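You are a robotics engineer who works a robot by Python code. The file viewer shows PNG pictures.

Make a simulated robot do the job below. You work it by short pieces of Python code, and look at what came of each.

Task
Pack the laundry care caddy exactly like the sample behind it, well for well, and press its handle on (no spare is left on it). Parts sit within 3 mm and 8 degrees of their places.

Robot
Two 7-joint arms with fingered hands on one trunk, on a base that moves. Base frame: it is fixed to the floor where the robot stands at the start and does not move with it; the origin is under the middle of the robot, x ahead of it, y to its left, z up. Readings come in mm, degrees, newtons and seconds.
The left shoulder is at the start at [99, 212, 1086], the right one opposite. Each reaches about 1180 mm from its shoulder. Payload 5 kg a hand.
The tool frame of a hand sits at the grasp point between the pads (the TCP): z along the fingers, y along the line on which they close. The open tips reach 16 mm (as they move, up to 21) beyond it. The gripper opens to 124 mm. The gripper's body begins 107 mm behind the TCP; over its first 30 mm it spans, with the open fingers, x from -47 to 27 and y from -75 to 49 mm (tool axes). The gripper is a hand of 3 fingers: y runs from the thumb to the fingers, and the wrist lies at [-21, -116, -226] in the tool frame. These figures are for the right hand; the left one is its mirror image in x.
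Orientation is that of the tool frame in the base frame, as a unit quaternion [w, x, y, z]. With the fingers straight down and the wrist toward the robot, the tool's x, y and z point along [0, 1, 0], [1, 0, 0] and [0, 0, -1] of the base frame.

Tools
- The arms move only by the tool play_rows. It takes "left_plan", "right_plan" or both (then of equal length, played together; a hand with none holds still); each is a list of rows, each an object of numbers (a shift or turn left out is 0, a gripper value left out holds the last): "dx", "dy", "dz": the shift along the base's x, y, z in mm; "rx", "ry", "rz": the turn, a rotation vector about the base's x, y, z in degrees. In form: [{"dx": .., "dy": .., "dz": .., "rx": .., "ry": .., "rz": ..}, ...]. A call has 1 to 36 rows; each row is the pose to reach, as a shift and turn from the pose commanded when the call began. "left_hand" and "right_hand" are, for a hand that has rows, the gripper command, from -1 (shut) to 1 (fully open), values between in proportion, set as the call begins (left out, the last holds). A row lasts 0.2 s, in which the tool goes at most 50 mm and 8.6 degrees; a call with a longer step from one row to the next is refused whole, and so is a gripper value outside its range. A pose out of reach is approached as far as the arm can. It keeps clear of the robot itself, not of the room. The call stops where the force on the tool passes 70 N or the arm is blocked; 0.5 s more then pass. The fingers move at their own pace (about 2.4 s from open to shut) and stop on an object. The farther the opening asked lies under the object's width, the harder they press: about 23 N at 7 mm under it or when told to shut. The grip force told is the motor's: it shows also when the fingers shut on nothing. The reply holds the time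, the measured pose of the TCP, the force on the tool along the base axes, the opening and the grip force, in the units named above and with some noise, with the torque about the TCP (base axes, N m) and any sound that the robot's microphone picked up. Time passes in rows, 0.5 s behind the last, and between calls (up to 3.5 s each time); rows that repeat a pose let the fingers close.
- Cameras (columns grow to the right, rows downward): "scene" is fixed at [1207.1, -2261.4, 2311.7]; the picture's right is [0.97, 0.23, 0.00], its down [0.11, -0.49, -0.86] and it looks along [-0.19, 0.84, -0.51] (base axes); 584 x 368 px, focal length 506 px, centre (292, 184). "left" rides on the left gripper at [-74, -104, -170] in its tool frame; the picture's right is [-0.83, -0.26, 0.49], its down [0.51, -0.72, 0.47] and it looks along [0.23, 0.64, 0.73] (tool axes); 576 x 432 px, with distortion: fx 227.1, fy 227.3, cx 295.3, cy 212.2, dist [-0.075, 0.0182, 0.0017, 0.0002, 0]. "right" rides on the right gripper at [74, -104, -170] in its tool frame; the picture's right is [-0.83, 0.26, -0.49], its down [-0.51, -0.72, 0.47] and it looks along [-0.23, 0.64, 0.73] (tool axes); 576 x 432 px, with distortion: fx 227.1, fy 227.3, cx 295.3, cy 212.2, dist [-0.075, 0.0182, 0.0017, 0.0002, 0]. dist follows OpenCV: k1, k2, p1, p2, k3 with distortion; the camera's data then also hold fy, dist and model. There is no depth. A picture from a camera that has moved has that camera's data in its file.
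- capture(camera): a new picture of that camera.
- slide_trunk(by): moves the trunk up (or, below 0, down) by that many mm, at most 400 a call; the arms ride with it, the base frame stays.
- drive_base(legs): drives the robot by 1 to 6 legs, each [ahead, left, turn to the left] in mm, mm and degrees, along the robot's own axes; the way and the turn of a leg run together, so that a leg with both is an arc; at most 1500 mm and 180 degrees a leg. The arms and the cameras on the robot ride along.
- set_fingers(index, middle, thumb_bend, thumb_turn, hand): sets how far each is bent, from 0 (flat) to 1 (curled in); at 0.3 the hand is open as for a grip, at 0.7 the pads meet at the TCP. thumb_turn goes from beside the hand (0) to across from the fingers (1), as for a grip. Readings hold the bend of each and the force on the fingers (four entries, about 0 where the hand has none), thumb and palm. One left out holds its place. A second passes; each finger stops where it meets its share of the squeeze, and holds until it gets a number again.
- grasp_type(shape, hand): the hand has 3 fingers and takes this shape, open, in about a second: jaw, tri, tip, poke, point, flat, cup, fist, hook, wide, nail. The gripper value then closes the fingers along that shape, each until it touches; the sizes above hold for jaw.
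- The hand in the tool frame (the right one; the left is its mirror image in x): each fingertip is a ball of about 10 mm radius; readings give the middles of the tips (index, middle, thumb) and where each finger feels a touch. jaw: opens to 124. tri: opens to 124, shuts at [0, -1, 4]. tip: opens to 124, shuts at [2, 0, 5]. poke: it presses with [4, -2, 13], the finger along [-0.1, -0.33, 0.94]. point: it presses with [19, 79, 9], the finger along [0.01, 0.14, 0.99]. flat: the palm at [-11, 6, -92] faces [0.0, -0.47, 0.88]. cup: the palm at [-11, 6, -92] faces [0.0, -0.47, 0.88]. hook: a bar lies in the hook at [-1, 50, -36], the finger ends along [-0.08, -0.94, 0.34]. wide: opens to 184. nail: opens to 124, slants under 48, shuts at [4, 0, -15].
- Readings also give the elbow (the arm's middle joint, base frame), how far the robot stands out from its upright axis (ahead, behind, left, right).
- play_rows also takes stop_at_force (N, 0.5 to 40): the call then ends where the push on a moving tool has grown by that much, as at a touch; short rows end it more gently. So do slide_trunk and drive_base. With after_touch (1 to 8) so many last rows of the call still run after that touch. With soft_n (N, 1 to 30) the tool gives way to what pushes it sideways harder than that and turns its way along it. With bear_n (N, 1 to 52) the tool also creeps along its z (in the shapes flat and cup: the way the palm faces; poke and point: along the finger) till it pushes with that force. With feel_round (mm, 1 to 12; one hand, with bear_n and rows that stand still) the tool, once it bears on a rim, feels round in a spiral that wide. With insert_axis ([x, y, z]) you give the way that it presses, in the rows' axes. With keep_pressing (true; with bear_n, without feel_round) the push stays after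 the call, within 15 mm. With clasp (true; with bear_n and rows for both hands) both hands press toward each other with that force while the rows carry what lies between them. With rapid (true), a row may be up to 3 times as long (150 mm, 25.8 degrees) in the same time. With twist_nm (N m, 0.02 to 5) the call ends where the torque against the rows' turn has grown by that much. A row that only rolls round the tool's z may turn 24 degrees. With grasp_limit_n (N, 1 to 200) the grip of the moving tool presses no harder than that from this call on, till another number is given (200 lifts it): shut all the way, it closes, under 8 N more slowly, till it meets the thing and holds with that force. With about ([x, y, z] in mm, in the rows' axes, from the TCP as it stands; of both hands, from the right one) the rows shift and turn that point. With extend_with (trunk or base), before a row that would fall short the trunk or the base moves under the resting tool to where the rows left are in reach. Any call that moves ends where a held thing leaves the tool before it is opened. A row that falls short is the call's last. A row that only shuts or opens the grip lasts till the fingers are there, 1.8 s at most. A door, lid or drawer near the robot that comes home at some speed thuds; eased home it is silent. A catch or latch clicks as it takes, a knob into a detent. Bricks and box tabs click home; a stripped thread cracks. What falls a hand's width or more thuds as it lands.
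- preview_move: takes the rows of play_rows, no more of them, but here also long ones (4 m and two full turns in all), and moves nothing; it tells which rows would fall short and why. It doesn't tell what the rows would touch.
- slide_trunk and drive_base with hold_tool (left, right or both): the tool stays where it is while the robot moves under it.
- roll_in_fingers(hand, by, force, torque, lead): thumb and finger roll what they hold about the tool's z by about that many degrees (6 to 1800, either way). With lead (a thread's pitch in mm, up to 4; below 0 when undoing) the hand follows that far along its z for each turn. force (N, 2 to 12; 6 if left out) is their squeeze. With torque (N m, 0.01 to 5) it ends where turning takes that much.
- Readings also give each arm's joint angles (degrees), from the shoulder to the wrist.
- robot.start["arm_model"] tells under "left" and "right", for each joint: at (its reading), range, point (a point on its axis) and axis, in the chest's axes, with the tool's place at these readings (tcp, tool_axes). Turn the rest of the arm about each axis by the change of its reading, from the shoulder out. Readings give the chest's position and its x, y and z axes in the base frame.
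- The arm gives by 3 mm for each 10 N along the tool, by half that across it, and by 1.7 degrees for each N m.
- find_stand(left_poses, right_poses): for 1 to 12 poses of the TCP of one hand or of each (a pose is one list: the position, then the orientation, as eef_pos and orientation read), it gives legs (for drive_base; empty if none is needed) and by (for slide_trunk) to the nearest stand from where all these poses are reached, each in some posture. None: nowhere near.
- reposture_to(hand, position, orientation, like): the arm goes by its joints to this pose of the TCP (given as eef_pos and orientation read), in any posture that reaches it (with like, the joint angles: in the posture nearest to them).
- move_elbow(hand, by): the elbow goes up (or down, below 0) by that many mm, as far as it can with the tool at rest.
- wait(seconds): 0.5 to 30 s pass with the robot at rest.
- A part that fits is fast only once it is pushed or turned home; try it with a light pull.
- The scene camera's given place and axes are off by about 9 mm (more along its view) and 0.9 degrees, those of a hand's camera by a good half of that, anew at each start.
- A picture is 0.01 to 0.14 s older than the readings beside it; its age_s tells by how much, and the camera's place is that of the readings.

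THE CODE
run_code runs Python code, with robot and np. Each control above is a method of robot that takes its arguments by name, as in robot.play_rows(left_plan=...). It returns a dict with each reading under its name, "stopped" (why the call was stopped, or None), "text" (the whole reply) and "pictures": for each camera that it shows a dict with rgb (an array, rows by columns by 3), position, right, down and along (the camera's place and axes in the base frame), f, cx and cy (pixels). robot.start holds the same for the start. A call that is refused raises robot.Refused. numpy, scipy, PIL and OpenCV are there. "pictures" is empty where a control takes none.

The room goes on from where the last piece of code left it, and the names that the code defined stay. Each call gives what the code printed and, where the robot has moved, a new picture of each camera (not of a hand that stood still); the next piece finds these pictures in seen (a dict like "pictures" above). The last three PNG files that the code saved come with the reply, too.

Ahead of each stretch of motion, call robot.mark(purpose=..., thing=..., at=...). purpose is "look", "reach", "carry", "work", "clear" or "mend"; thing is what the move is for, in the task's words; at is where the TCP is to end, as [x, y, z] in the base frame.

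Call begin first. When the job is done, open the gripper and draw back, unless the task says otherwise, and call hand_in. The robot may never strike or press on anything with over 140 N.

Request:
begin()

```text
The code runs in /workdir/runs/start0.
t: 0.0
left_eef_pos: [819.4, 105.4, 1079.3]
left_orientation: [0.0, 0.707, 0.707, 0.0]
left_force: [0.5, -0.3, 0.0]
left_torque: [0.01, -0.05, -0.03]
left_opening: 123.7
left_gripper_force: 0.0
left_shape: jaw
left_bend: [0.3, 0.3, 0.3, 0.97]
left_finger forces: [0.0, 0.0, 0.0, 0.0, 0.1, 0.0]
left_fingertips: [[-9.2, 71.6, 4.5], [16.1, 71.3, 4.9], [0.0, -71.3, 2.5]]
left_joint angles: [108.2, 22.0, -34.3, 99.7, 39.5, -115.2, 39.7]
left_elbow: [538.0, 372.4, 973.3]
right_eef_pos: [658.7, -504.6, 1123.3]
right_orientation: [0.001, 0.707, 0.708, 0.0]
right_force: [-0.8, 0.2, 0.0]
right_torque: [0.0, -0.02, 0.02]
right_opening: 123.8
right_gripper_force: 0.1
right_shape: jaw
right_bend: [0.3, 0.3, 0.3, 0.97]
right_finger forces: [0.0, 0.0, 0.1, 0.1, 0.0, 0.1]
right_fingertips: [[9.3, 70.4, 3.7], [-15.7, 72.8, 4.4], [0.3, -72.2, 1.6]]
right_joint angles: [36.1, 108.5, 18.6, 107.4, 99.0, -67.0, 24.4]
right_elbow: [132.9, -662.3, 1248.8]
trunk travel left (down, up): [-275.0, 288.0]
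robot x, y, heading: [0.9, 0.5, -0.2]
stands out: [916.0, 297.0, 463.0, 750.0]
chest position: [83.4, 0.1, 1098.4]
chest axes: [[0.8074, 0.0, -0.59], [0.0, 1.0, 0.0], [0.59, 0.0, 0.8074]]
at 0 s; pictures: scene, right, left
```

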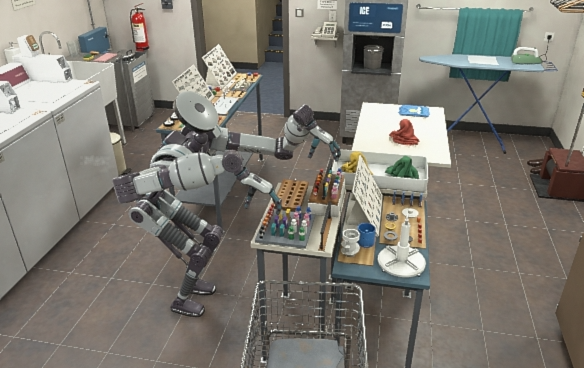

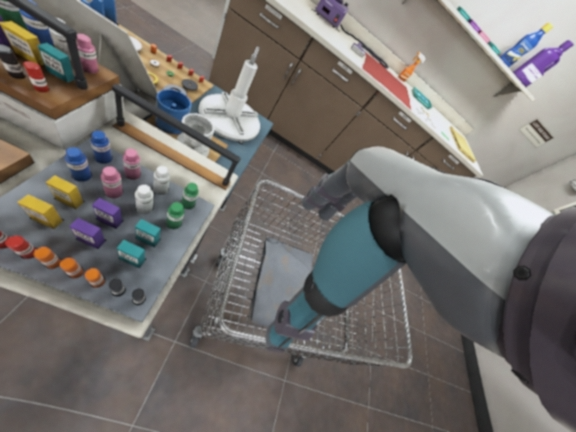

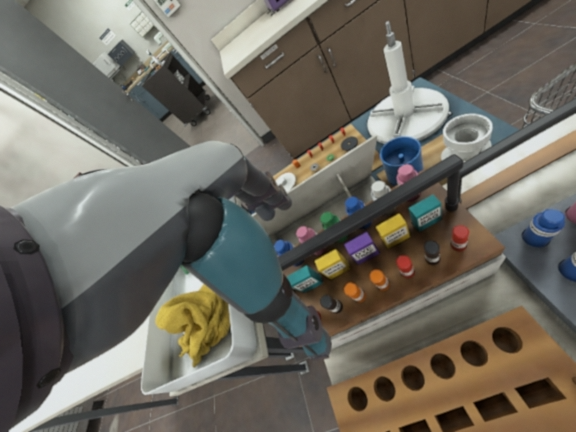

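```python
import numpy as np, cv2, os
from PIL import Image
print(os.getcwd())
S=robot.start
print(S.keys())
for k,p in S['pictures'].items():
    print(k,{a:b for a,b in p.items() if a!='rgb'})
print(S['arm_model'])
def save(rgb,name,box=None,sc=3):
    im=Image.fromarray(rgb)
    if box: im=im.crop(box)
    im=im.resize((int(im.width*sc),int(im.height*sc)),Image.LANCZOS)
    im.save(name)
save(S['pictures']['scene']['rgb'],'a.png',(230,130,400,290),7)
save(S['pictures']['right']['rgb'],'b.png',(0,0,290,350),4)
save(S['pictures']['left']['rgb'],'c.png',(260,130,576,432),4)
```

```text
/workdir/runs/start0
dict_keys(['stopped', 'text', 't', 'left_eef_pos', 'left_orientation', 'left_force', 'left_torque', 'left_opening', 'left_gripper_force', 'left_shape', 'left_bend', 'left_finger forces', 'left_fingertips', 'left_joint angles', 'left_elbow', 'right_eef_pos', 'right_orientation', 'right_force', 'right_torque', 'right_opening', 'right_gripper_force', 'right_shape', 'right_bend', 'right_finger forces', 'right_fingertips', 'right_joint angles', 'right_elbow', 'trunk travel left (down, up)', 'robot x, y, heading', 'stands out', 'chest position', 'chest axes', 'pictures', 'arm_model'])
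scene {'position': array([ 1207.1, -2261.4,  2311.7]), 'right': array([0.9743, 0.2252, 0.    ]), 'down': array([ 0.1141, -0.4934, -0.8623]), 'along': array([-0.1942,  0.8401, -0.5064]), 'f': 505.5, 'cx': 292.0, 'cy': 184.0, 'age_s': 0.07}
right {'position': array([ 554.7, -429.1, 1292.9]), 'right': array([ 0.2621, -0.8303,  0.4918]), 'down': array([-0.7218, -0.5069, -0.4712]), 'along': array([ 0.6406, -0.2315, -0.7321]), 'f': 227.1, 'cx': 295.3, 'cy': 212.2, 'fy': 227.3, 'dist': array([-0.075 ,  0.0182,  0.0017,  0.0002,  0.    ]), 'model': 'radial', 'age_s': 0.017}
left {'position': array([ 717.5,   31.7, 1249. ]), 'right': array([-0.261 , -0.8308, -0.4916]), 'down': array([-0.7227,  0.5059, -0.4709]), 'along': array([ 0.64  ,  0.2324, -0.7325]), 'f': 227.1, 'cx': 295.3, 'cy': 212.2, 'fy': 227.3, 'dist': array([-0.075 ,  0.0182,  0.0017,  0.0002,  0.    ]), 'model': 'radial', 'age_s': 0.016}
{'left': {'at': [108.18, 21.96, -34.26, 99.67, 39.54, -115.17, 39.66], 'range': [[-66.0, 170.0], [-23.0, 147.0], [-147.0, 147.0], [2.0, 144.0], [-164.0, 164.0], [-115.0, 115.0], [-172.0, 172.0]], 'point': [[20.0, 127.9, 0.0], [20.0, 211.7, 0.0], [146.4, 265.4, 41.5], [439.4, 371.9, 169.0], [441.3, 300.4, 296.0], [379.7, 126.9, 533.3], [432.4, 127.0, 517.4]], 'axis': [[0.0, -1.0, 0.0], [-0.3121, 0.0, 0.9501], [-0.8811, -0.374, -0.2894], [0.4694, -0.7664, -0.4384], [0.205, 0.5776, -0.7902], [-0.1848, -0.77, -0.6108], [-0.9571, -0.0002, 0.2898]], 'slides': [False, False, False, False, False, False, False], 'tcp': [606.3, 105.6, 419.6], 'tool_axes': [[-0.0002, 1.0, -0.0001], [0.8074, 0.0002, 0.59], [0.59, 0.0001, -0.8074]]}, 'right': {'at': [36.12, 108.54, 18.62, 107.36, 98.98, -67.05, 24.39], 'range': [[-66.0, 170.0], [-23.0, 147.0], [-147.0, 147.0], [2.0, 144.0], [-164.0, 164.0], [-115.0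, 115.0], [-172.0, 172.0]], 'point': [[20.0, -128.0, 0.0], [20.0, -211.7, 0.0], [-6.9, -347.8, 36.9], [-48.6, -661.7, 151.7], [38.4, -639.4, 266.6], [223.4, -525.3, 473.8], [276.1, -525.3, 457.8]], 'axis': [[0.0, -1.0, 0.0], [-0.8078, 0.0, -0.5895], [-0.1874, -0.9481, 0.2569], [-0.7875, 0.3014, 0.5376], [0.6163, 0.3798, 0.6899], [0.1193, -0.9109, 0.3949], [0.9571, -0.0002, -0.2897]], 'slides': [False, False, False, False, False, False, False], 'tcp': [450.0, -504.0, 360.0], 'tool_axes': [[0.0003, 1.0, 0.0004], [0.8074, -0.0005, 0.59], [0.59, 0.0001, -0.8074]]}}
at 0 s; pictures: a.png, b.png, c.png
```

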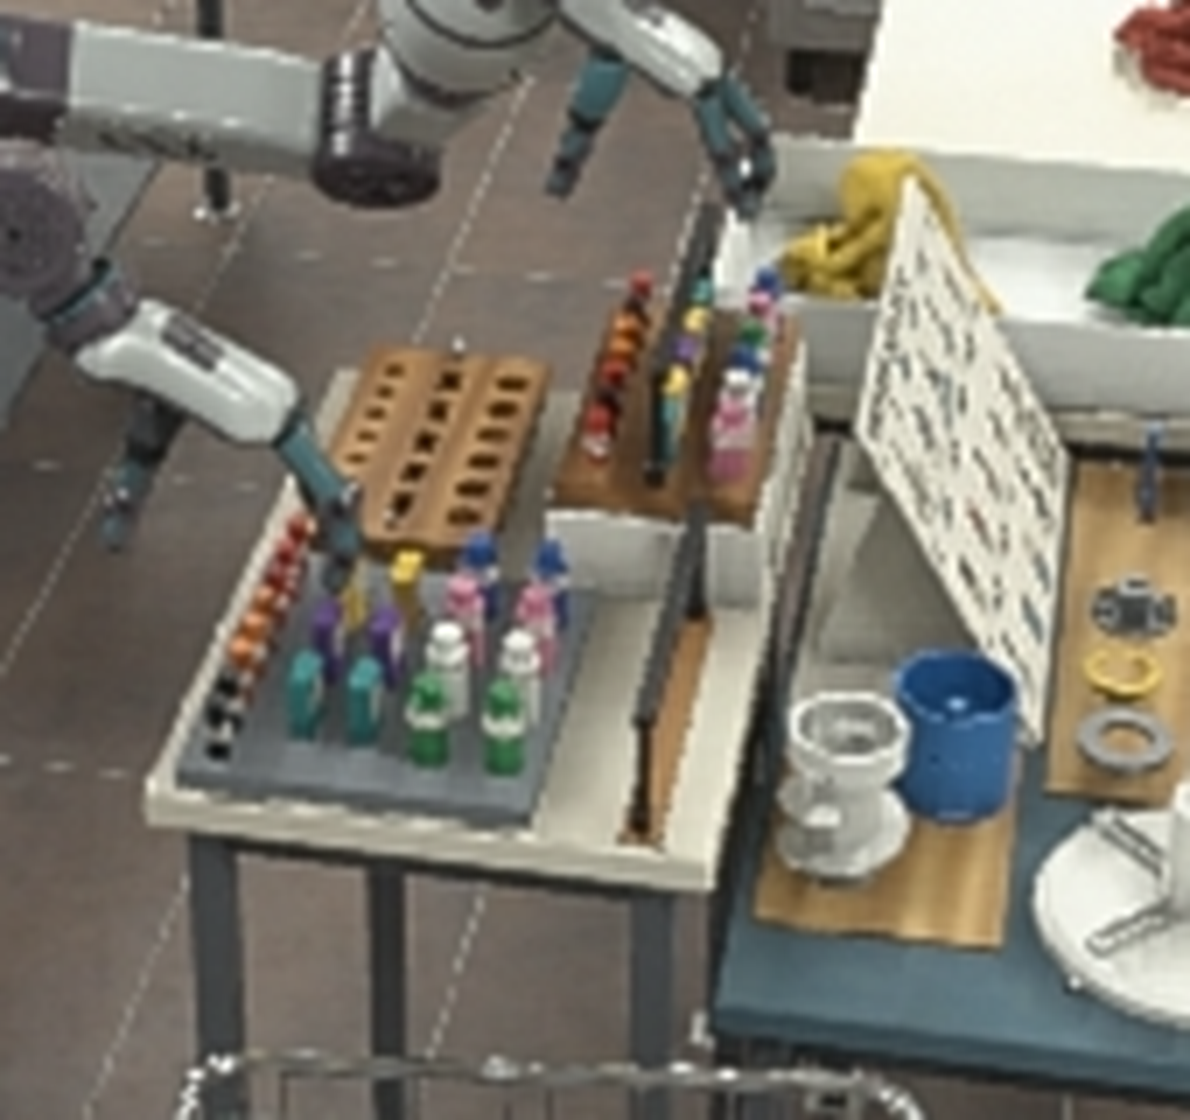

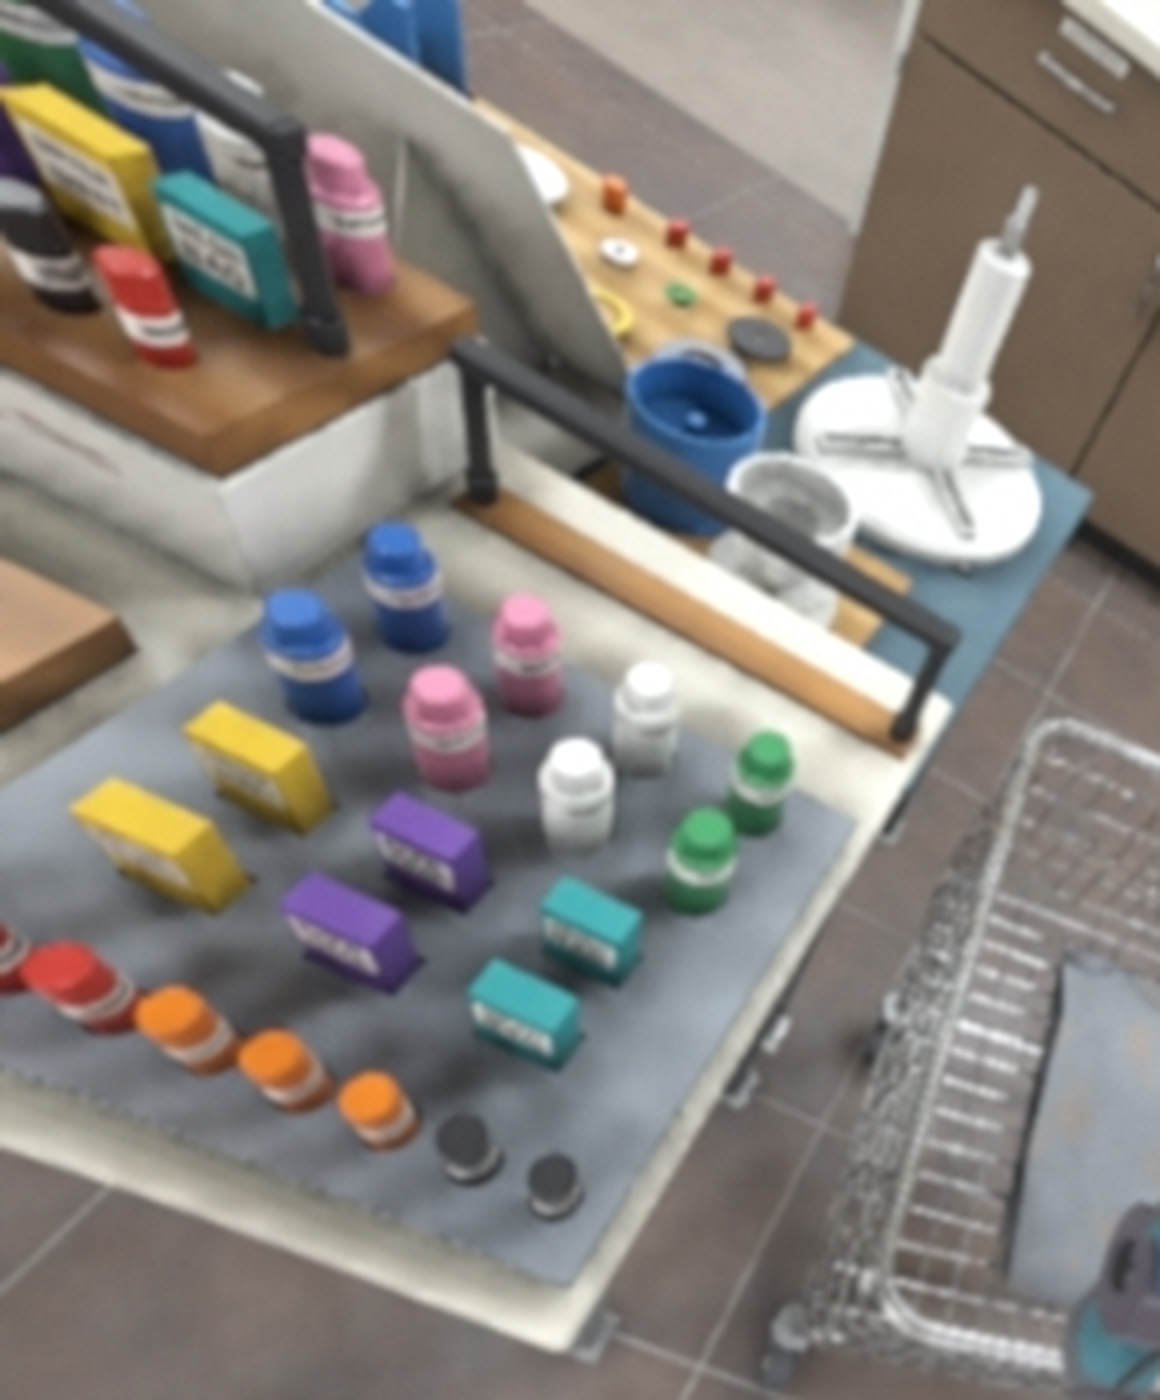

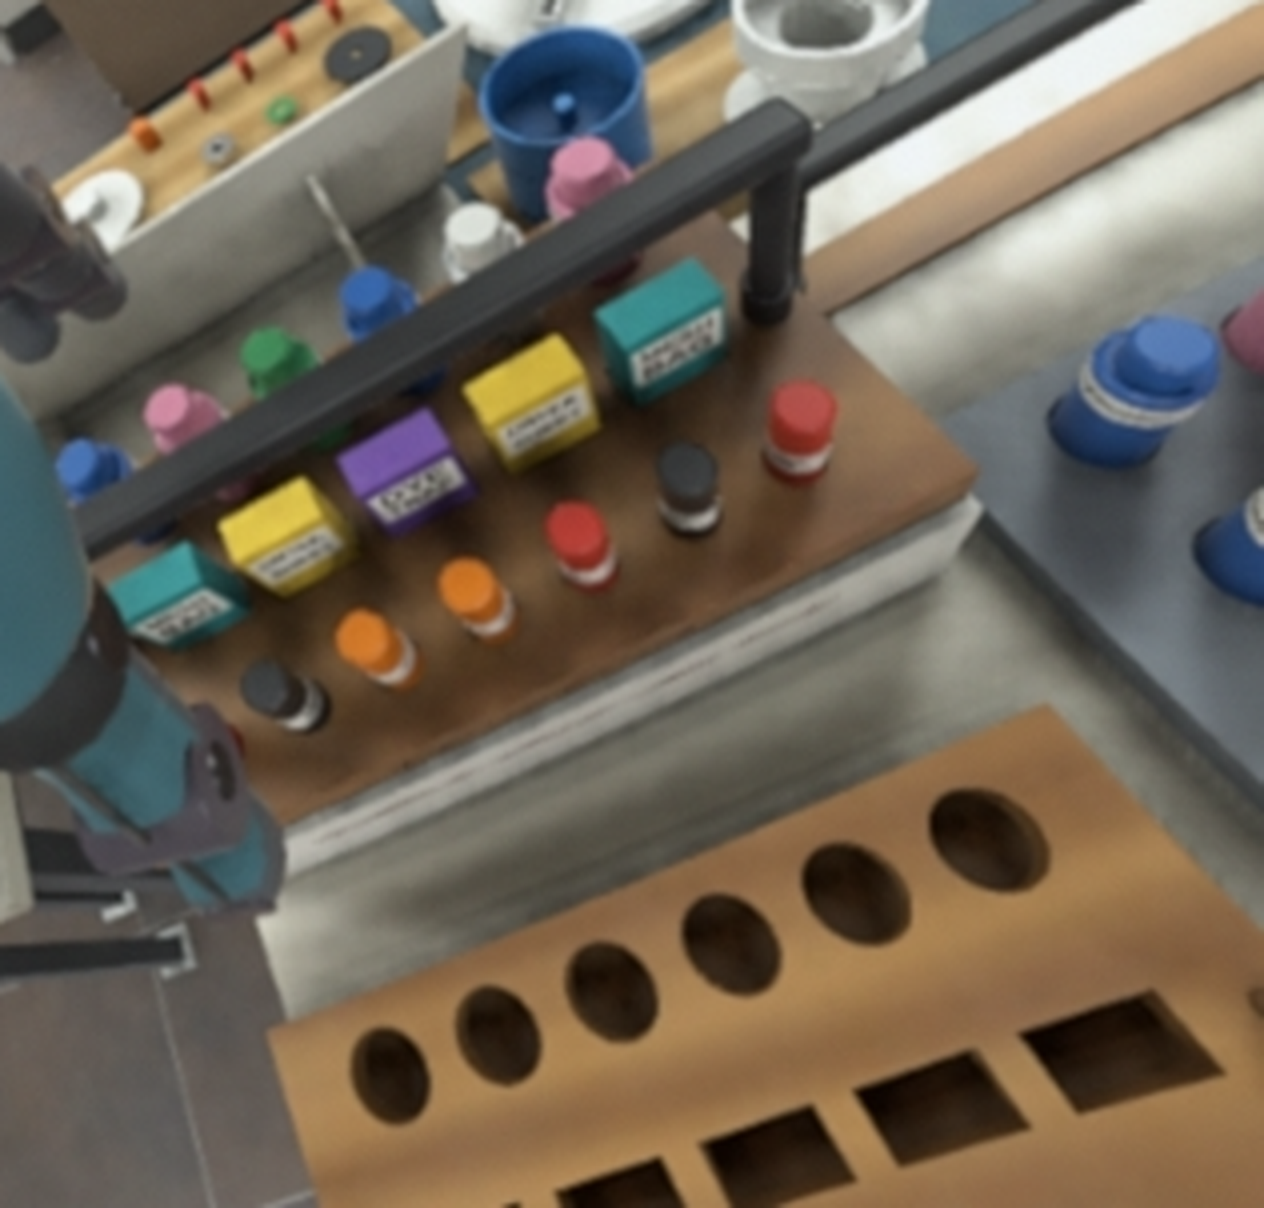

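```python
import pickle
from scipy.spatial.transform import Rotation as Rot
from scipy.optimize import least_squares
def camR(p):
    R=np.array([p['right'],p['down'],p['along']]).T
    u,s,vt=np.linalg.svd(R); return u@vt
def Kof(p): return np.array([[p['f'],0,p['cx']],[0,p.get('fy',p['f']),p['cy']],[0,0,1.]])
def Dof(p): return np.array(p.get('dist',np.zeros(5)),float)
def proj(p,X):
    X=np.atleast_2d(np.array(X,float)); c=(X-p['position'])@camR(p)
    x=c[:,0]/c[:,2]; y=c[:,1]/c[:,2]; k1,k2,p1,p2,k3=Dof(p); r2=x*x+y*y
    g=1+k1*r2+k2*r2*r2+k3*r2**3
    xd=x*g+2*p1*x*y+p2*(r2+2*x*x); yd=y*g+p1*(r2+2*y*y)+2*p2*x*y
    K=Kof(p); return np.stack([K[0,0]*xd+K[0,2],K[1,1]*yd+K[1,2]],1)
def ray(p,uv):
    uv=np.atleast_2d(np.array(uv,float))
    n=cv2.undistortPointsIter(uv.reshape(-1,1,2),Kof(p),Dof(p),None,None,(3,50,1e-9)).reshape(-1,2)
    d=np.c_[n,np.ones(len(n))]@camR(p).T
    return d/np.linalg.norm(d,axis=1,keepdims=True)
def onz(p,uv,z):
    d=ray(p,uv); t=(z-p['position'][2])/d[:,2]; return p['position']+d*t[:,None]
def tri(obs):
    A=np.zeros((3,3));b=np.zeros(3)
    for p,uv in obs:
        d=ray(p,uv)[0]; M=np.eye(3)-np.outer(d,d); A+=M;b+=M@p['position']
    X=np.linalg.solve(A,b)
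    return X,[np.round(proj(p,X)[0]-uv,1) for p,uv in obs]
P0=S['pictures']
R0,L0,S0=P0['right'],P0['left'],P0['scene']
r=lambda u,v:(R0,(u/4-.5,v/4-.5)); l=lambda u,v:(L0,(260+u/4-.5,130+v/4-.5)); s=lambda u,v:(S0,(230+u/7-.5,130+v/7-.5))
np.set_printoptions(precision=1,suppress=True,linewidth=160)
print('sample corner',tri([r(207,437),l(977,465)]))
print('caddy corner',tri([r(113,613),l(1047,705)]))
print('blue cap',tri([r(393,541),l(1172,347)]))
print('sample red',tri([r(124,262),l(803,405)]))
print('sample pink',tri([r(330,150),l(583,163)]))
print('handle corner',tri([r(285,125),l(785,112)]))
print('blue cup pin',tri([r(695,417),l(565,101)]))
def ortho(p,z,x0,x1,y0,y1,s=2):
    xs=np.arange(x1,x0,-1/s); ys=np.arange(y1,y0,-1/s)
    Y,X=np.meshgrid(ys,xs); Pn=np.stack([X.ravel(),Y.ravel(),np.full(X.size,z)],1)
    uv=proj(p,Pn).astype(np.float32).reshape(*X.shape,2)
    return cv2.remap(p['rgb'],uv[...,0],uv[...,1],cv2.INTER_CUBIC)
def grid(im,x0,x1,y0,y1,s,step=50):
    im=im.copy()
    for x in np.arange(np.ceil(x0/step)*step,x1,step):
        v=int(round((x1-x)*s)); cv2.line(im,(0,v),(12,v),(255,255,0),1); cv2.putText(im,str(int(x)),(14,v+4),0,.4,(255,255,0),1)
        for y in np.arange(np.ceil(y0/step)*step,y1,step):
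            u=int(round((y1-y)*s)); cv2.drawMarker(im,(u,v),(0,255,255),cv2.MARKER_CROSS,5,1)
    for y in np.arange(np.ceil(y0/step)*step,y1,step):
        u=int(round((y1-y)*s)); cv2.putText(im,str(int(y)),(u-12,12),0,.4,(255,255,0),1)
    return im
```

```text
sample corner (array([788.5, -93.4, 928. ]), [array([-1.5,  0.6]), array([-0.7, -1.9])])
caddy corner (array([732.8, -84.1, 859.7]), [array([-2.6,  0.8]), array([-1.1, -2.9])])
blue cap (array([ 797.3, -161.7,  915.7]), [array([-1.5,  0.9]), array([-1. , -2.2])])
sample red (array([812.8, -55.1, 968.8]), [array([-1. ,  0.4]), array([-0.4, -1.2])])
sample pink (array([910.5, -49.7, 986.9]), [array([-0.6,  0.5]), array([-0.3, -0.9])])
handle corner (array([ 862.4,  -84.2, 1026.6]), [array([-0.6,  0.5]), array([-0.3, -1. ])])
blue cup pin (array([1090.7, -123.3,  804.4]), [array([-0.5,  0.5]), array([-0.3, -0.9])])
at 0 s; pictures: none, as the robot has not moved
```

```python
ext=(480,1000,-480,330)
for n,p,z in (('a',L0,860),('b',R0,845)):
    Image.fromarray(grid(ortho(p,z,*ext,s=1.6),*ext,1.6)).save(n+'.png')
Image.fromarray(grid(ortho(S0,860,*ext,s=1.6),*ext,1.6)).save('c.png')
```

```text
at 0 s; pictures: a.png, b.png, c.png
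```

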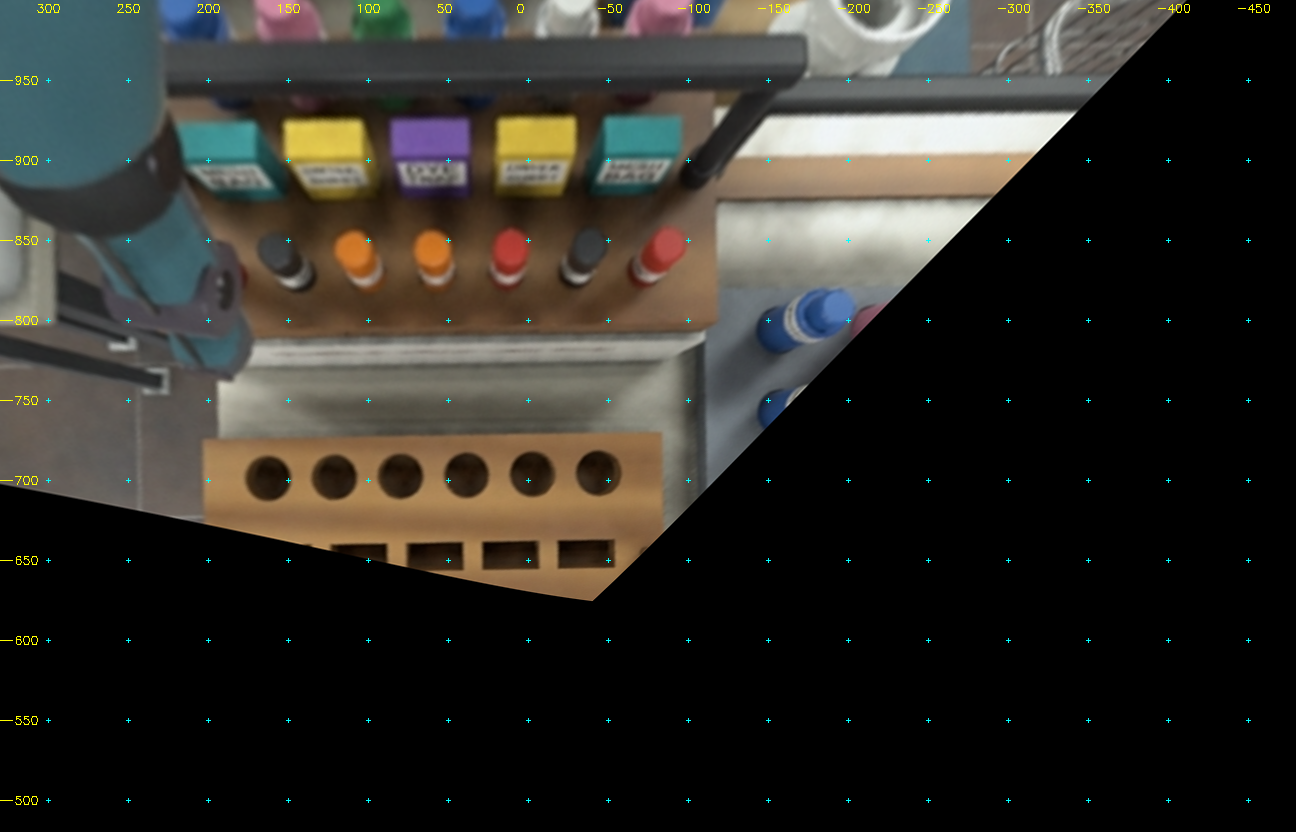

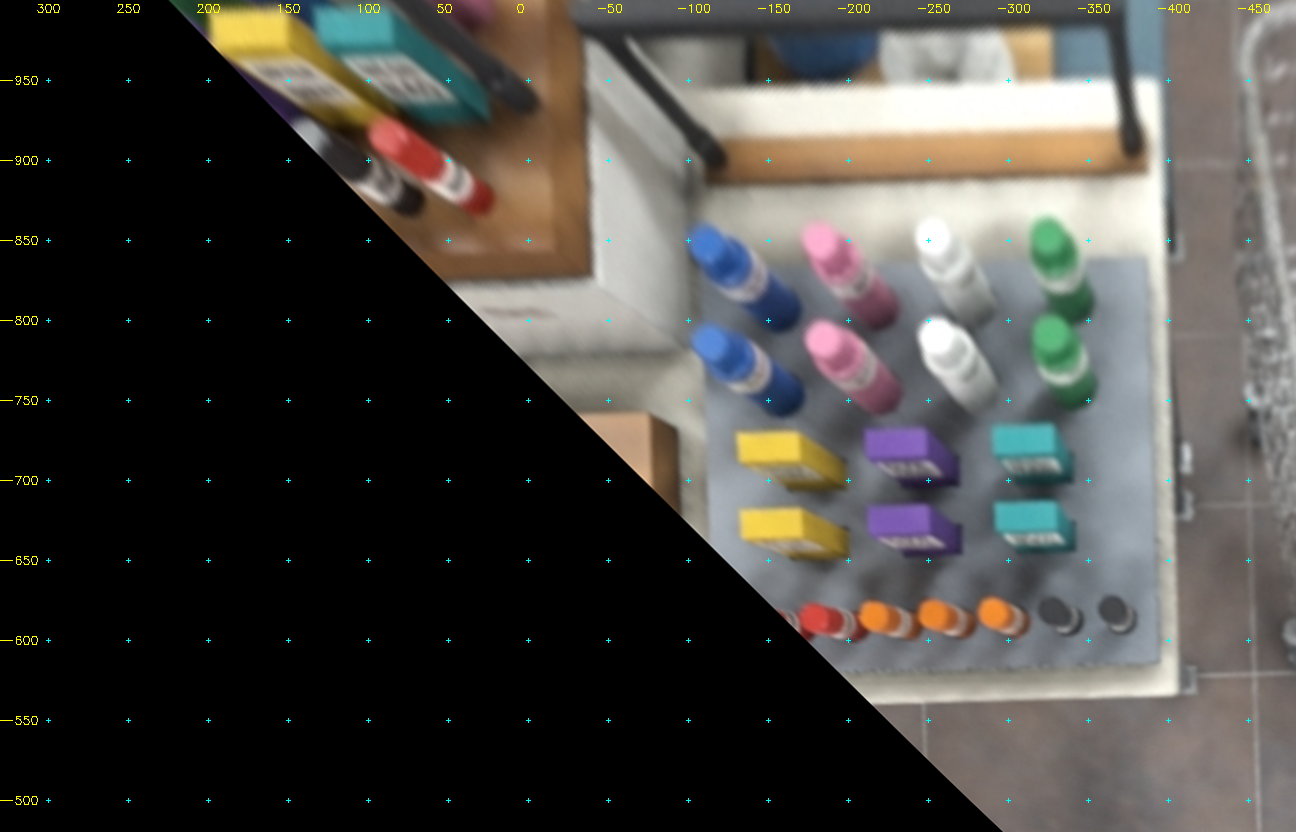

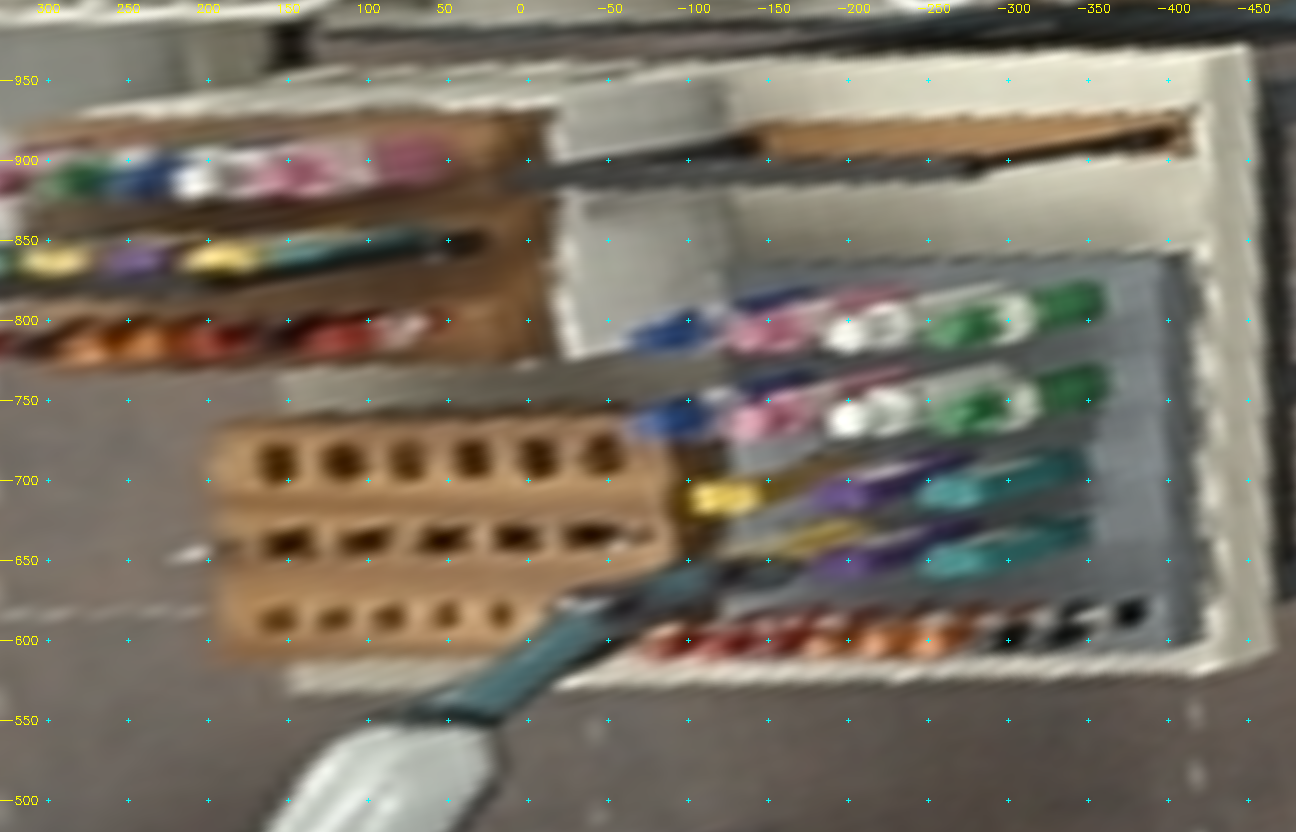

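```python
print('teal sample box top centre',tri([r(218,208),l(660,298)]))
print('yellow sample box top centre',tri([r(77,127),l(522,378)]))
print('black sample',tri([r(18,195),l(688,468)]))
for z in (760,800,850,900): print(z,'other table corner',onz(L0,(266,358),z)[0],'bin corner',onz(L0,(250,355),z)[0], onz(S0,(337,163),z)[0])
def q2R(q): return Rot.from_quat([q[1],q[2],q[3],q[0]]).as_matrix()
def R2q(R):
    q=Rot.from_matrix(R).as_quat(); return [q[3],q[0],q[1],q[2]]
RD=np.array([[0,1,0],[1,0,0],[0,0,-1.]]).T
def Rz(a): return Rot.from_euler('z',a,degrees=True).as_matrix()
CAMT={}
for h in ('left','right'):
    Rt=q2R(S[h+'_orientation']); p=P0[h]
    CAMT[h]=(Rt.T@(p['position']-np.array(S[h+'_eef_pos'])),Rt.T@camR(p))
    print(h,CAMT[h][0],np.round(CAMT[h][1].T,3).tolist())
def vcam(h,pos,Rt):
    p=dict(P0[h]); R=Rt@CAMT[h][1]
    p.update(position=np.array(pos)+Rt@CAMT[h][0],right=R[:,0],down=R[:,1],along=R[:,2]); return p
pts=[(x,y,z) for x in (606,703) for y in (-45,165) for z in (860,930)]
ims=[]
for pos,yaw in (((690,370,960),-45),((700,360,950),-55)):
    c=vcam('left',pos,Rz(yaw)@RD); im=L0['rgb'].copy(); print(c['position'])
    for u in proj(c,pts): cv2.circle(im,tuple(int(a) for a in u),3,(255,0,0),-1)
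    for u in proj(c,[(x,y,930) for x in (790,940) for y in (-93,195)]): cv2.circle(im,tuple(int(a) for a in u),3,(0,255,0),-1)
    for u in proj(c,[(x,y,860) for x in (580,835) for y in (-110,-395)]): cv2.circle(im,tuple(int(a) for a in u),3,(0,255,255),-1)
    ims.append(im)
    d=np.array(pos)-S['left_eef_pos']
    print(robot.preview_move(left_plan=[dict(dx=d[0],dy=d[1],dz=d[2],rz=yaw)])['text'])
Image.fromarray(np.hstack(ims)).save('a.png')
save(S0['rgb'],'b.png',(250,80,460,230),5)
save(R0['rgb'],'c.png',(240,120,460,370),4)
```

```text
teal sample box top centre (array([861.8, -43.9, 970.3]), [array([-0.5,  0.3]), array([-0.2, -0.7])])
yellow sample box top centre (array([860.6,   4.9, 969.2]), [array([-0.3,  0.1]), array([-0.1, -0.3])])
black sample (array([813.1, -20.2, 968.8]), [array([-2.3,  0.6]), array([-0.7, -2.3])])
760 other table corner [816.7 369.9 760. ] bin corner [836.  413.1 760. ] [837.1 642.5 760. ]
800 other table corner [808.6 342.2 800. ] bin corner [826.3 381.9 800. ] [846.7 567.6 800. ]
850 other table corner [798.4 307.7 850. ] bin corner [814.2 342.9 850. ] [858.6 474.1 850. ]
900 other table corner [788.3 273.1 900. ] bin corner [802.1 303.9 900. ] [870.5 380.5 900. ]
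left [ -73.7 -101.9 -169.7] [[-0.831, -0.261, 0.492], [0.506, -0.723, 0.471], [0.232, 0.64, 0.732]]
right [  75.4 -103.7 -169.9] [[-0.831, 0.262, -0.49], [-0.505, -0.723, 0.471], [-0.231, 0.639, 0.733]]
[ 565.8  389.9 1129.7]
every row is in reach
left fingertips at the last pose, as now bent (base frame): [[734.0, 314.0, 956.0], [752.0, 331.0, 955.0], [640.0, 421.0, 958.0]]
[ 581.2  401.2 1119.7]
every row is in reach
left fingertips at the last pose, as now bent (base frame): [[734.0, 297.0, 946.0], [754.0, 311.0, 945.0], [659.0, 419.0, 948.0]]
at 0 s; pictures: scene, a.png, b.png, c.png
```

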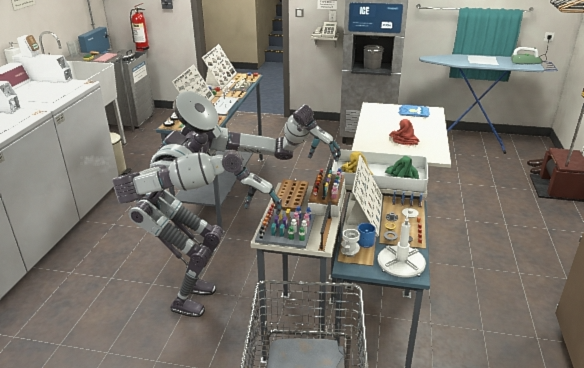

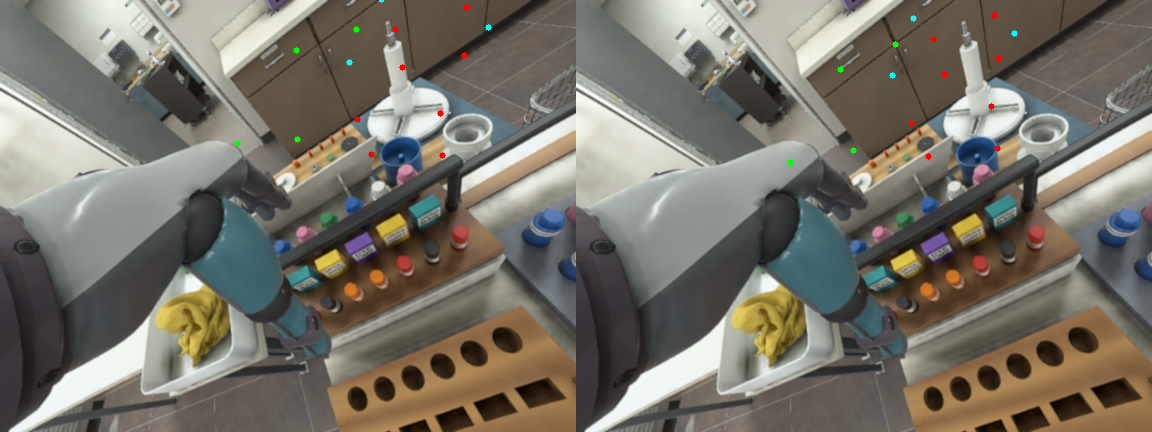

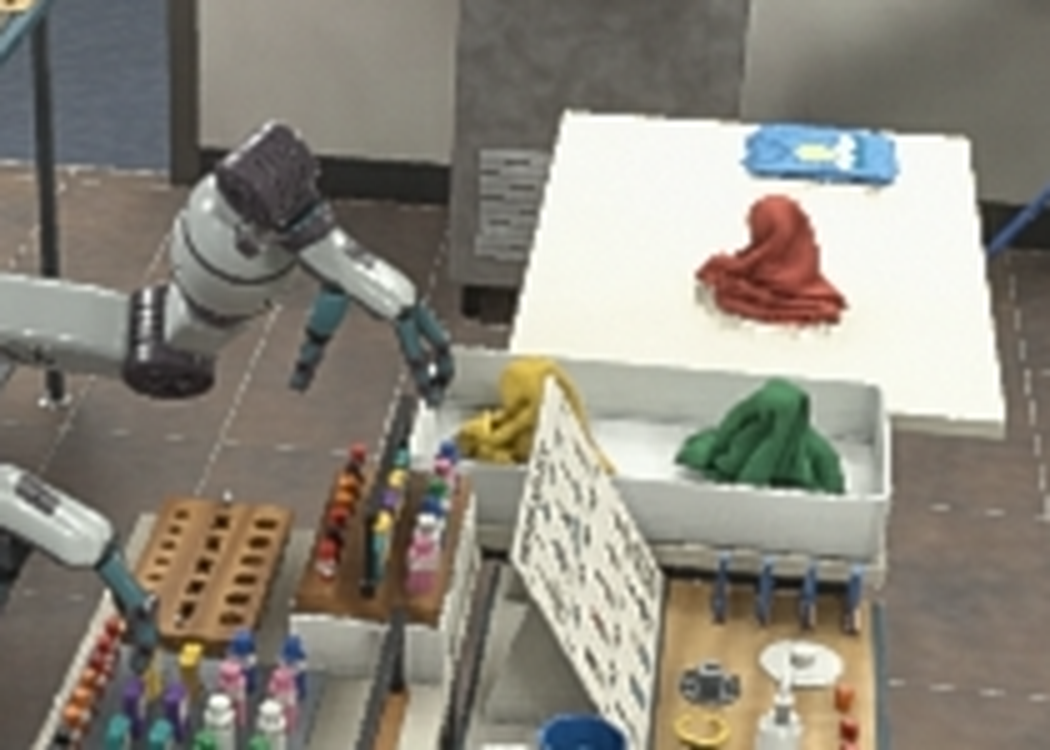

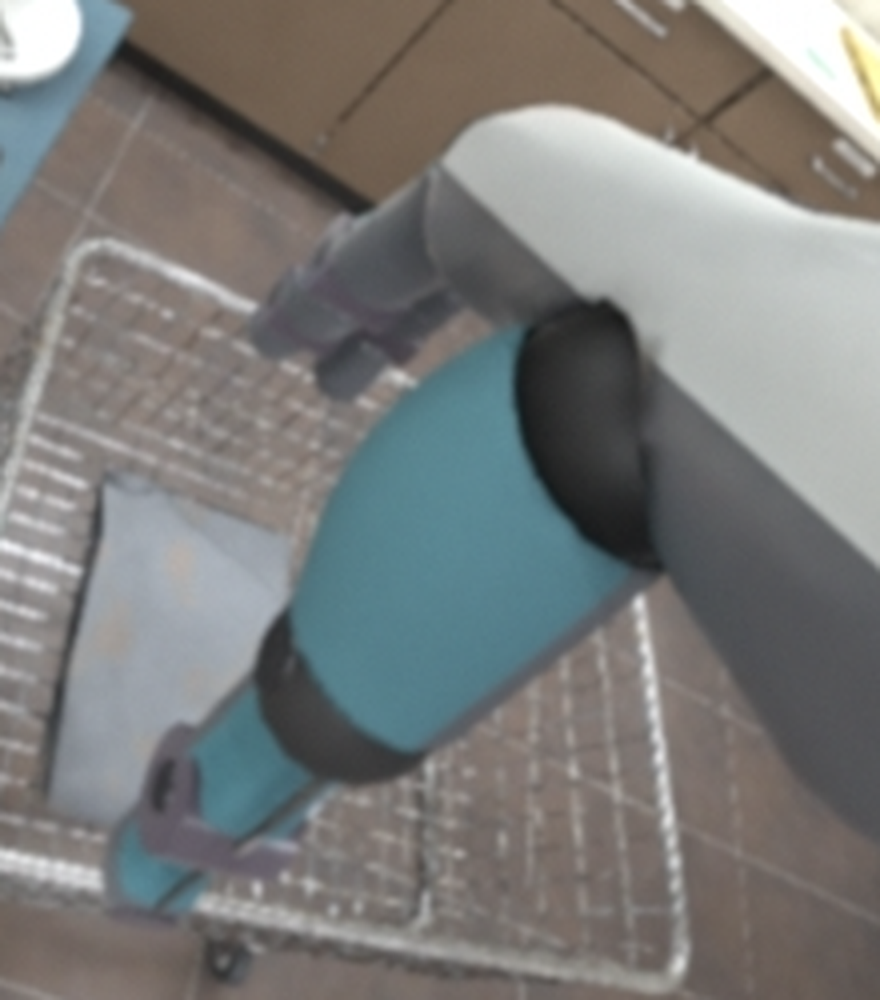

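```python
from scipy.interpolate import CubicSpline, PchipInterpolator
CMD={h:[np.array(S[h+'_eef_pos'],float),RD.copy()] for h in ('left','right')}
LOG=[]
def logpics(r,tag):
    for c,p in r['pictures'].items():
        e=dict(tag=tag,cam=c,p=p,t=r.get('t'))
        for h in ('left','right'):
            if h+'_eef_pos' in r:
                e[h]=dict(pos=np.array(r[h+'_eef_pos'],float),R=q2R(r[h+'_orientation']),tips=np.array(r[h+'_fingertips']),op=r[h+'_opening'])
        LOG.append(e)
logpics(S,'start')
def curve(pts,rad=30):
    pts=[np.array(p,float) for p in pts]; out=[pts[0]]
    for i in range(1,len(pts)-1):
        a,b,c=pts[i-1],pts[i],pts[i+1]
        rr=rad[i-1] if hasattr(rad,'__len__') else rad
        la,lc=np.linalg.norm(a-b),np.linalg.norm(c-b)
        ra=min(rr,la*(0.95 if i==1 else .5)); rc=min(rr,lc*(0.95 if i==len(pts)-2 else .5))
        p0=b+(a-b)/max(la,1e-9)*ra; p2=b+(c-b)/max(lc,1e-9)*rc
        for t in np.linspace(0,1,15): out.append((1-t)**2*p0+2*t*(1-t)*b+t*t*p2)
    out.append(pts[-1]); out=np.array(out)
    s=np.r_[0,np.cumsum(np.linalg.norm(np.diff(out,axis=0),axis=1))]
    return out,s
def ease(n):
    t=np.arange(1,n+1)/n; return .5-.5*np.cos(np.pi*t)
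def mkrows(h,way,R=None,n=None,v=40,rad=30):
    p0,R0_=CMD[h]; R=R0_ if R is None else R
    c,s=curve([p0]+list(way),rad); rv=Rot.from_matrix(R@R0_.T).as_rotvec(degrees=True)
    if n is None: n=max(2,int(np.ceil(max(s[-1]/v,np.linalg.norm(rv)/7.5)*np.pi/2)))
    rows=[]
    for f in ease(n):
        p=np.array([np.interp(f*s[-1],s,c[:,k]) for k in range(3)])-p0; w=rv*f
        rows.append(dict(dx=float(p[0]),dy=float(p[1]),dz=float(p[2]),rx=float(w[0]),ry=float(w[1]),rz=float(w[2])))
    return rows,[np.array(way[-1],float),R]
def gv(op): return float(np.clip(op/62-1,-1,1))
def brief(r,h='right'):
    R=q2R(r[h+'_orientation']); e=Rot.from_matrix(R@CMD[h][1].T).as_rotvec(degrees=True)
    print(f"t={r['t']} stop={r['stopped']} pos={r[h+'_eef_pos']} cmd={CMD[h][0]} rerr={np.round(e,2).tolist()} F={r[h+'_force']} T={r[h+'_torque']} op={r[h+'_opening']} gf={r[h+'_gripper_force']} tips={r[h+'_fingertips']} ff={r[h+'_finger forces']}")
rl,el=mkrows('left',[(720,300,1085),(700,360,950)],Rz(-55)@RD,n=16,rad=90)
rr,er=mkrows('right',[(660,-340,1040)],n=16)
print(robot.preview_move(left_plan=rl,right_plan=rr)['text'])
robot.mark(purpose='reach',thing='teal box (left hand leaves the work area)',at=[660,-340,1040])
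res=robot.play_rows(left_plan=rl,right_plan=rr,right_hand=gv(36))
CMD['left'],CMD['right']=el,er
logpics(res,'in1'); print(res['text'])
```

```text
every row is in reach
left fingertips at the last pose, as now bent (base frame): [[734.0, 297.0, 946.0], [754.0, 311.0, 945.0], [659.0, 419.0, 948.0]]
right fingertips at the last pose, as now bent (base frame): [[731.0, -330.0, 1036.0], [732.0, -355.0, 1035.0], [588.0, -339.0, 1038.0]]
t: 3.6
left_eef_pos: [698.3, 360.2, 951.0]
left_orientation: [0.002, 0.953, 0.303, 0.002]
left_force: [0.2, 0.4, 0.7]
left_torque: [0.01, -0.01, -0.01]
left_opening: 123.7
left_gripper_force: 0.2
left_shape: jaw
left_bend: [0.3, 0.3, 0.3, 0.97]
left_finger forces: [0.1, 0.0, 0.0, 0.1, 0.0, 0.0]
left_fingertips: [[-9.2, 71.6, 4.5], [16.1, 71.3, 4.9], [0.0, -71.3, 2.5]]
left_joint angles: [86.3, 63.1, -26.1, 105.9, 93.9, -85.3, -21.2]
left_elbow: [293.6, 630.5, 964.9]
right_eef_pos: [660.2, -339.0, 1039.3]
right_orientation: [0.001, 0.707, 0.708, 0.0]
right_force: [0.5, -0.6, 0.1]
right_torque: [-0.01, 0.03, 0.02]
right_opening: 37.6
right_gripper_force: 0.0
right_shape: jaw
right_bend: [0.59, 0.59, 0.57, 1.0]
right_finger forces: [0.1, 0.0, 0.1, 0.0, 0.0, 0.0]
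right_fingertips: [[8.8, 27.4, 4.6], [-14.9, 26.5, 4.5], [0.0, -28.4, 3.0]]
right_joint angles: [23.0, 120.4, 22.7, 122.9, 90.2, -53.7, 51.8]
right_elbow: [189.1, -616.4, 1326.2]
left joints allow a turn about the tool's z of: [150.0, -190.0]
right joints allow a turn about the tool's z of: [130.0, -210.0]
trunk travel left (down, up): [-275.0, 288.0]
robot x, y, heading: [0.9, 0.5, -0.2]
stands out: [776.0, 297.0, 724.0, 714.0]
chest position: [83.9, 0.3, 1097.6]
chest axes: [[0.8068, 0.0, -0.5908], [0.0, 1.0, 0.0001], [0.5908, 0.0, 0.8068]]
at 4 s; pictures: scene, right, left
```

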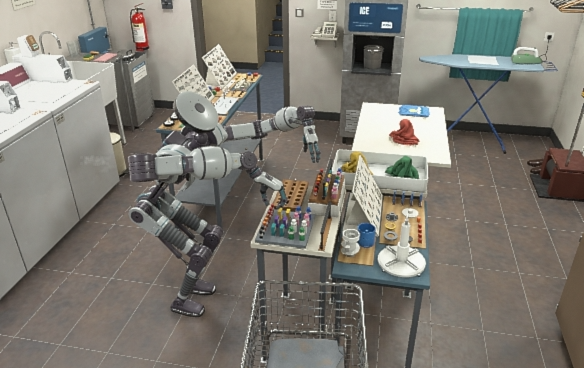

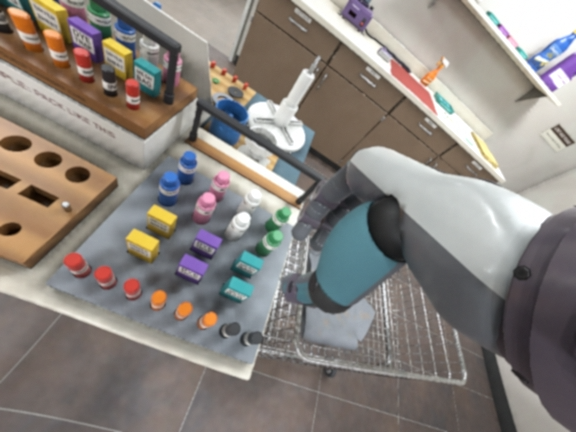

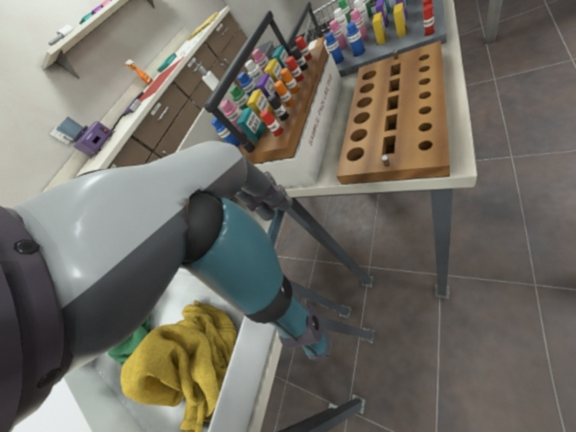

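```python
for i in range(5):
    for c in ('right','left'):
        r_=robot.capture(camera=c)
        p=r_['pictures'][c]
        print(c,[k for k in r_.keys()][:4] if i==0 else '',p['position'],r_.get(c+'_eef_pos'),np.round(p['along'],4).tolist(),r_.get(c+'_orientation'),r_.get('t'))
        logpics(r_,'in1b')
R1=res['pictures']['right'];L1=res['pictures']['left']
def avgpic(cam,tags):
    es=[e for e in LOG if e['cam']==cam and e['tag'] in tags]
    p=dict(es[0]['p']); p['rgb']=np.mean([e['p']['rgb'] for e in es],0).round().astype(np.uint8)
    for k in ('position','right','down','along'): p[k]=np.mean([e['p'][k] for e in es],0)
    return p
R1=avgpic('right',('in1','in1b'));L1=avgpic('left',('in1','in1b'))
save(R1['rgb'],'a.png',(0,0,340,380),4)
save(L1['rgb'],'b.png',(195,0,485,200),5)
```

```text
right ['stopped', 'text', 'taken', 'pictures'] [ 556.6 -264.9 1210.6] None [0.641, -0.2332, -0.7314] None None
left ['stopped', 'text', 'taken', 'pictures'] [ 578.6  401.7 1121.1] None [0.5628, -0.3925, -0.7275] None None
right  [ 556.6 -264.9 1210.6] None [0.641, -0.2332, -0.7314] None None
left  [ 578.6  401.7 1121.1] None [0.5628, -0.3925, -0.7275] None None
right  [ 556.6 -264.9 1210.6] None [0.641, -0.2332, -0.7314] None None
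left  [ 578.6  401.7 1121.1] None [0.5628, -0.3925, -0.7275] None None
right  [ 556.6 -264.9 1210.6] None [0.641, -0.2332, -0.7314] None None
left  [ 578.6  401.7 1121.1] None [0.5628, -0.3925, -0.7275] None None
right  [ 556.6 -264.9 1210.6] None [0.641, -0.2332, -0.7314] None None
left  [ 578.6  401.7 1121.1] None [0.5628, -0.3925, -0.7275] None None
Traceback (most recent call last):
  File "code6", line 8, in <module>
    R1=res['pictures']['right'];L1=res['pictures']['left']
       ~~~~~~~~~~~~~~~^^^^^^^^^
KeyError: 'right'
at 4 s; pictures: none, as the robot has not moved
```

```python
print(res['pictures'].keys(), seen.keys(), r_['text'], r_['taken'])
es=[e for e in LOG if e['cam']=='right' and e['tag']=='in1b']
print([np.abs(e['p']['rgb'].astype(int)-es[0]['p']['rgb']).mean() for e in es], seen['right']['position'], np.abs(seen['right']['rgb'].astype(int)-es[0]['p']['rgb']).mean())
def avgpic(cam,tags):
    es=[e for e in LOG if e['cam']==cam and e['tag'] in tags]
    p=dict(es[0]['p']); p['rgb']=np.mean([e['p']['rgb'] for e in es],0).round().astype(np.uint8)
    for k in ('position','right','down','along'): p[k]=np.mean([e['p'][k] for e in es],0)
    return p
R1=avgpic('right',('in1','in1b'));L1=avgpic('left',('in1','in1b'))
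save(R1['rgb'],'a.png',(0,0,340,380),4)
save(L1['rgb'],'b.png',(195,0,485,200),5)
```

```text
dict_keys([]) dict_keys(['scene', 'right', 'left']) taken 
[np.float64(0.0), np.float64(2.5973079561042525), np.float64(4.275513867455419), np.float64(1.373642993398491), np.float64(1.0657217185356653)] [ 556.6 -264.9 1210.6] 4.94230109739369
at 4 s; pictures: a.png, b.png
```

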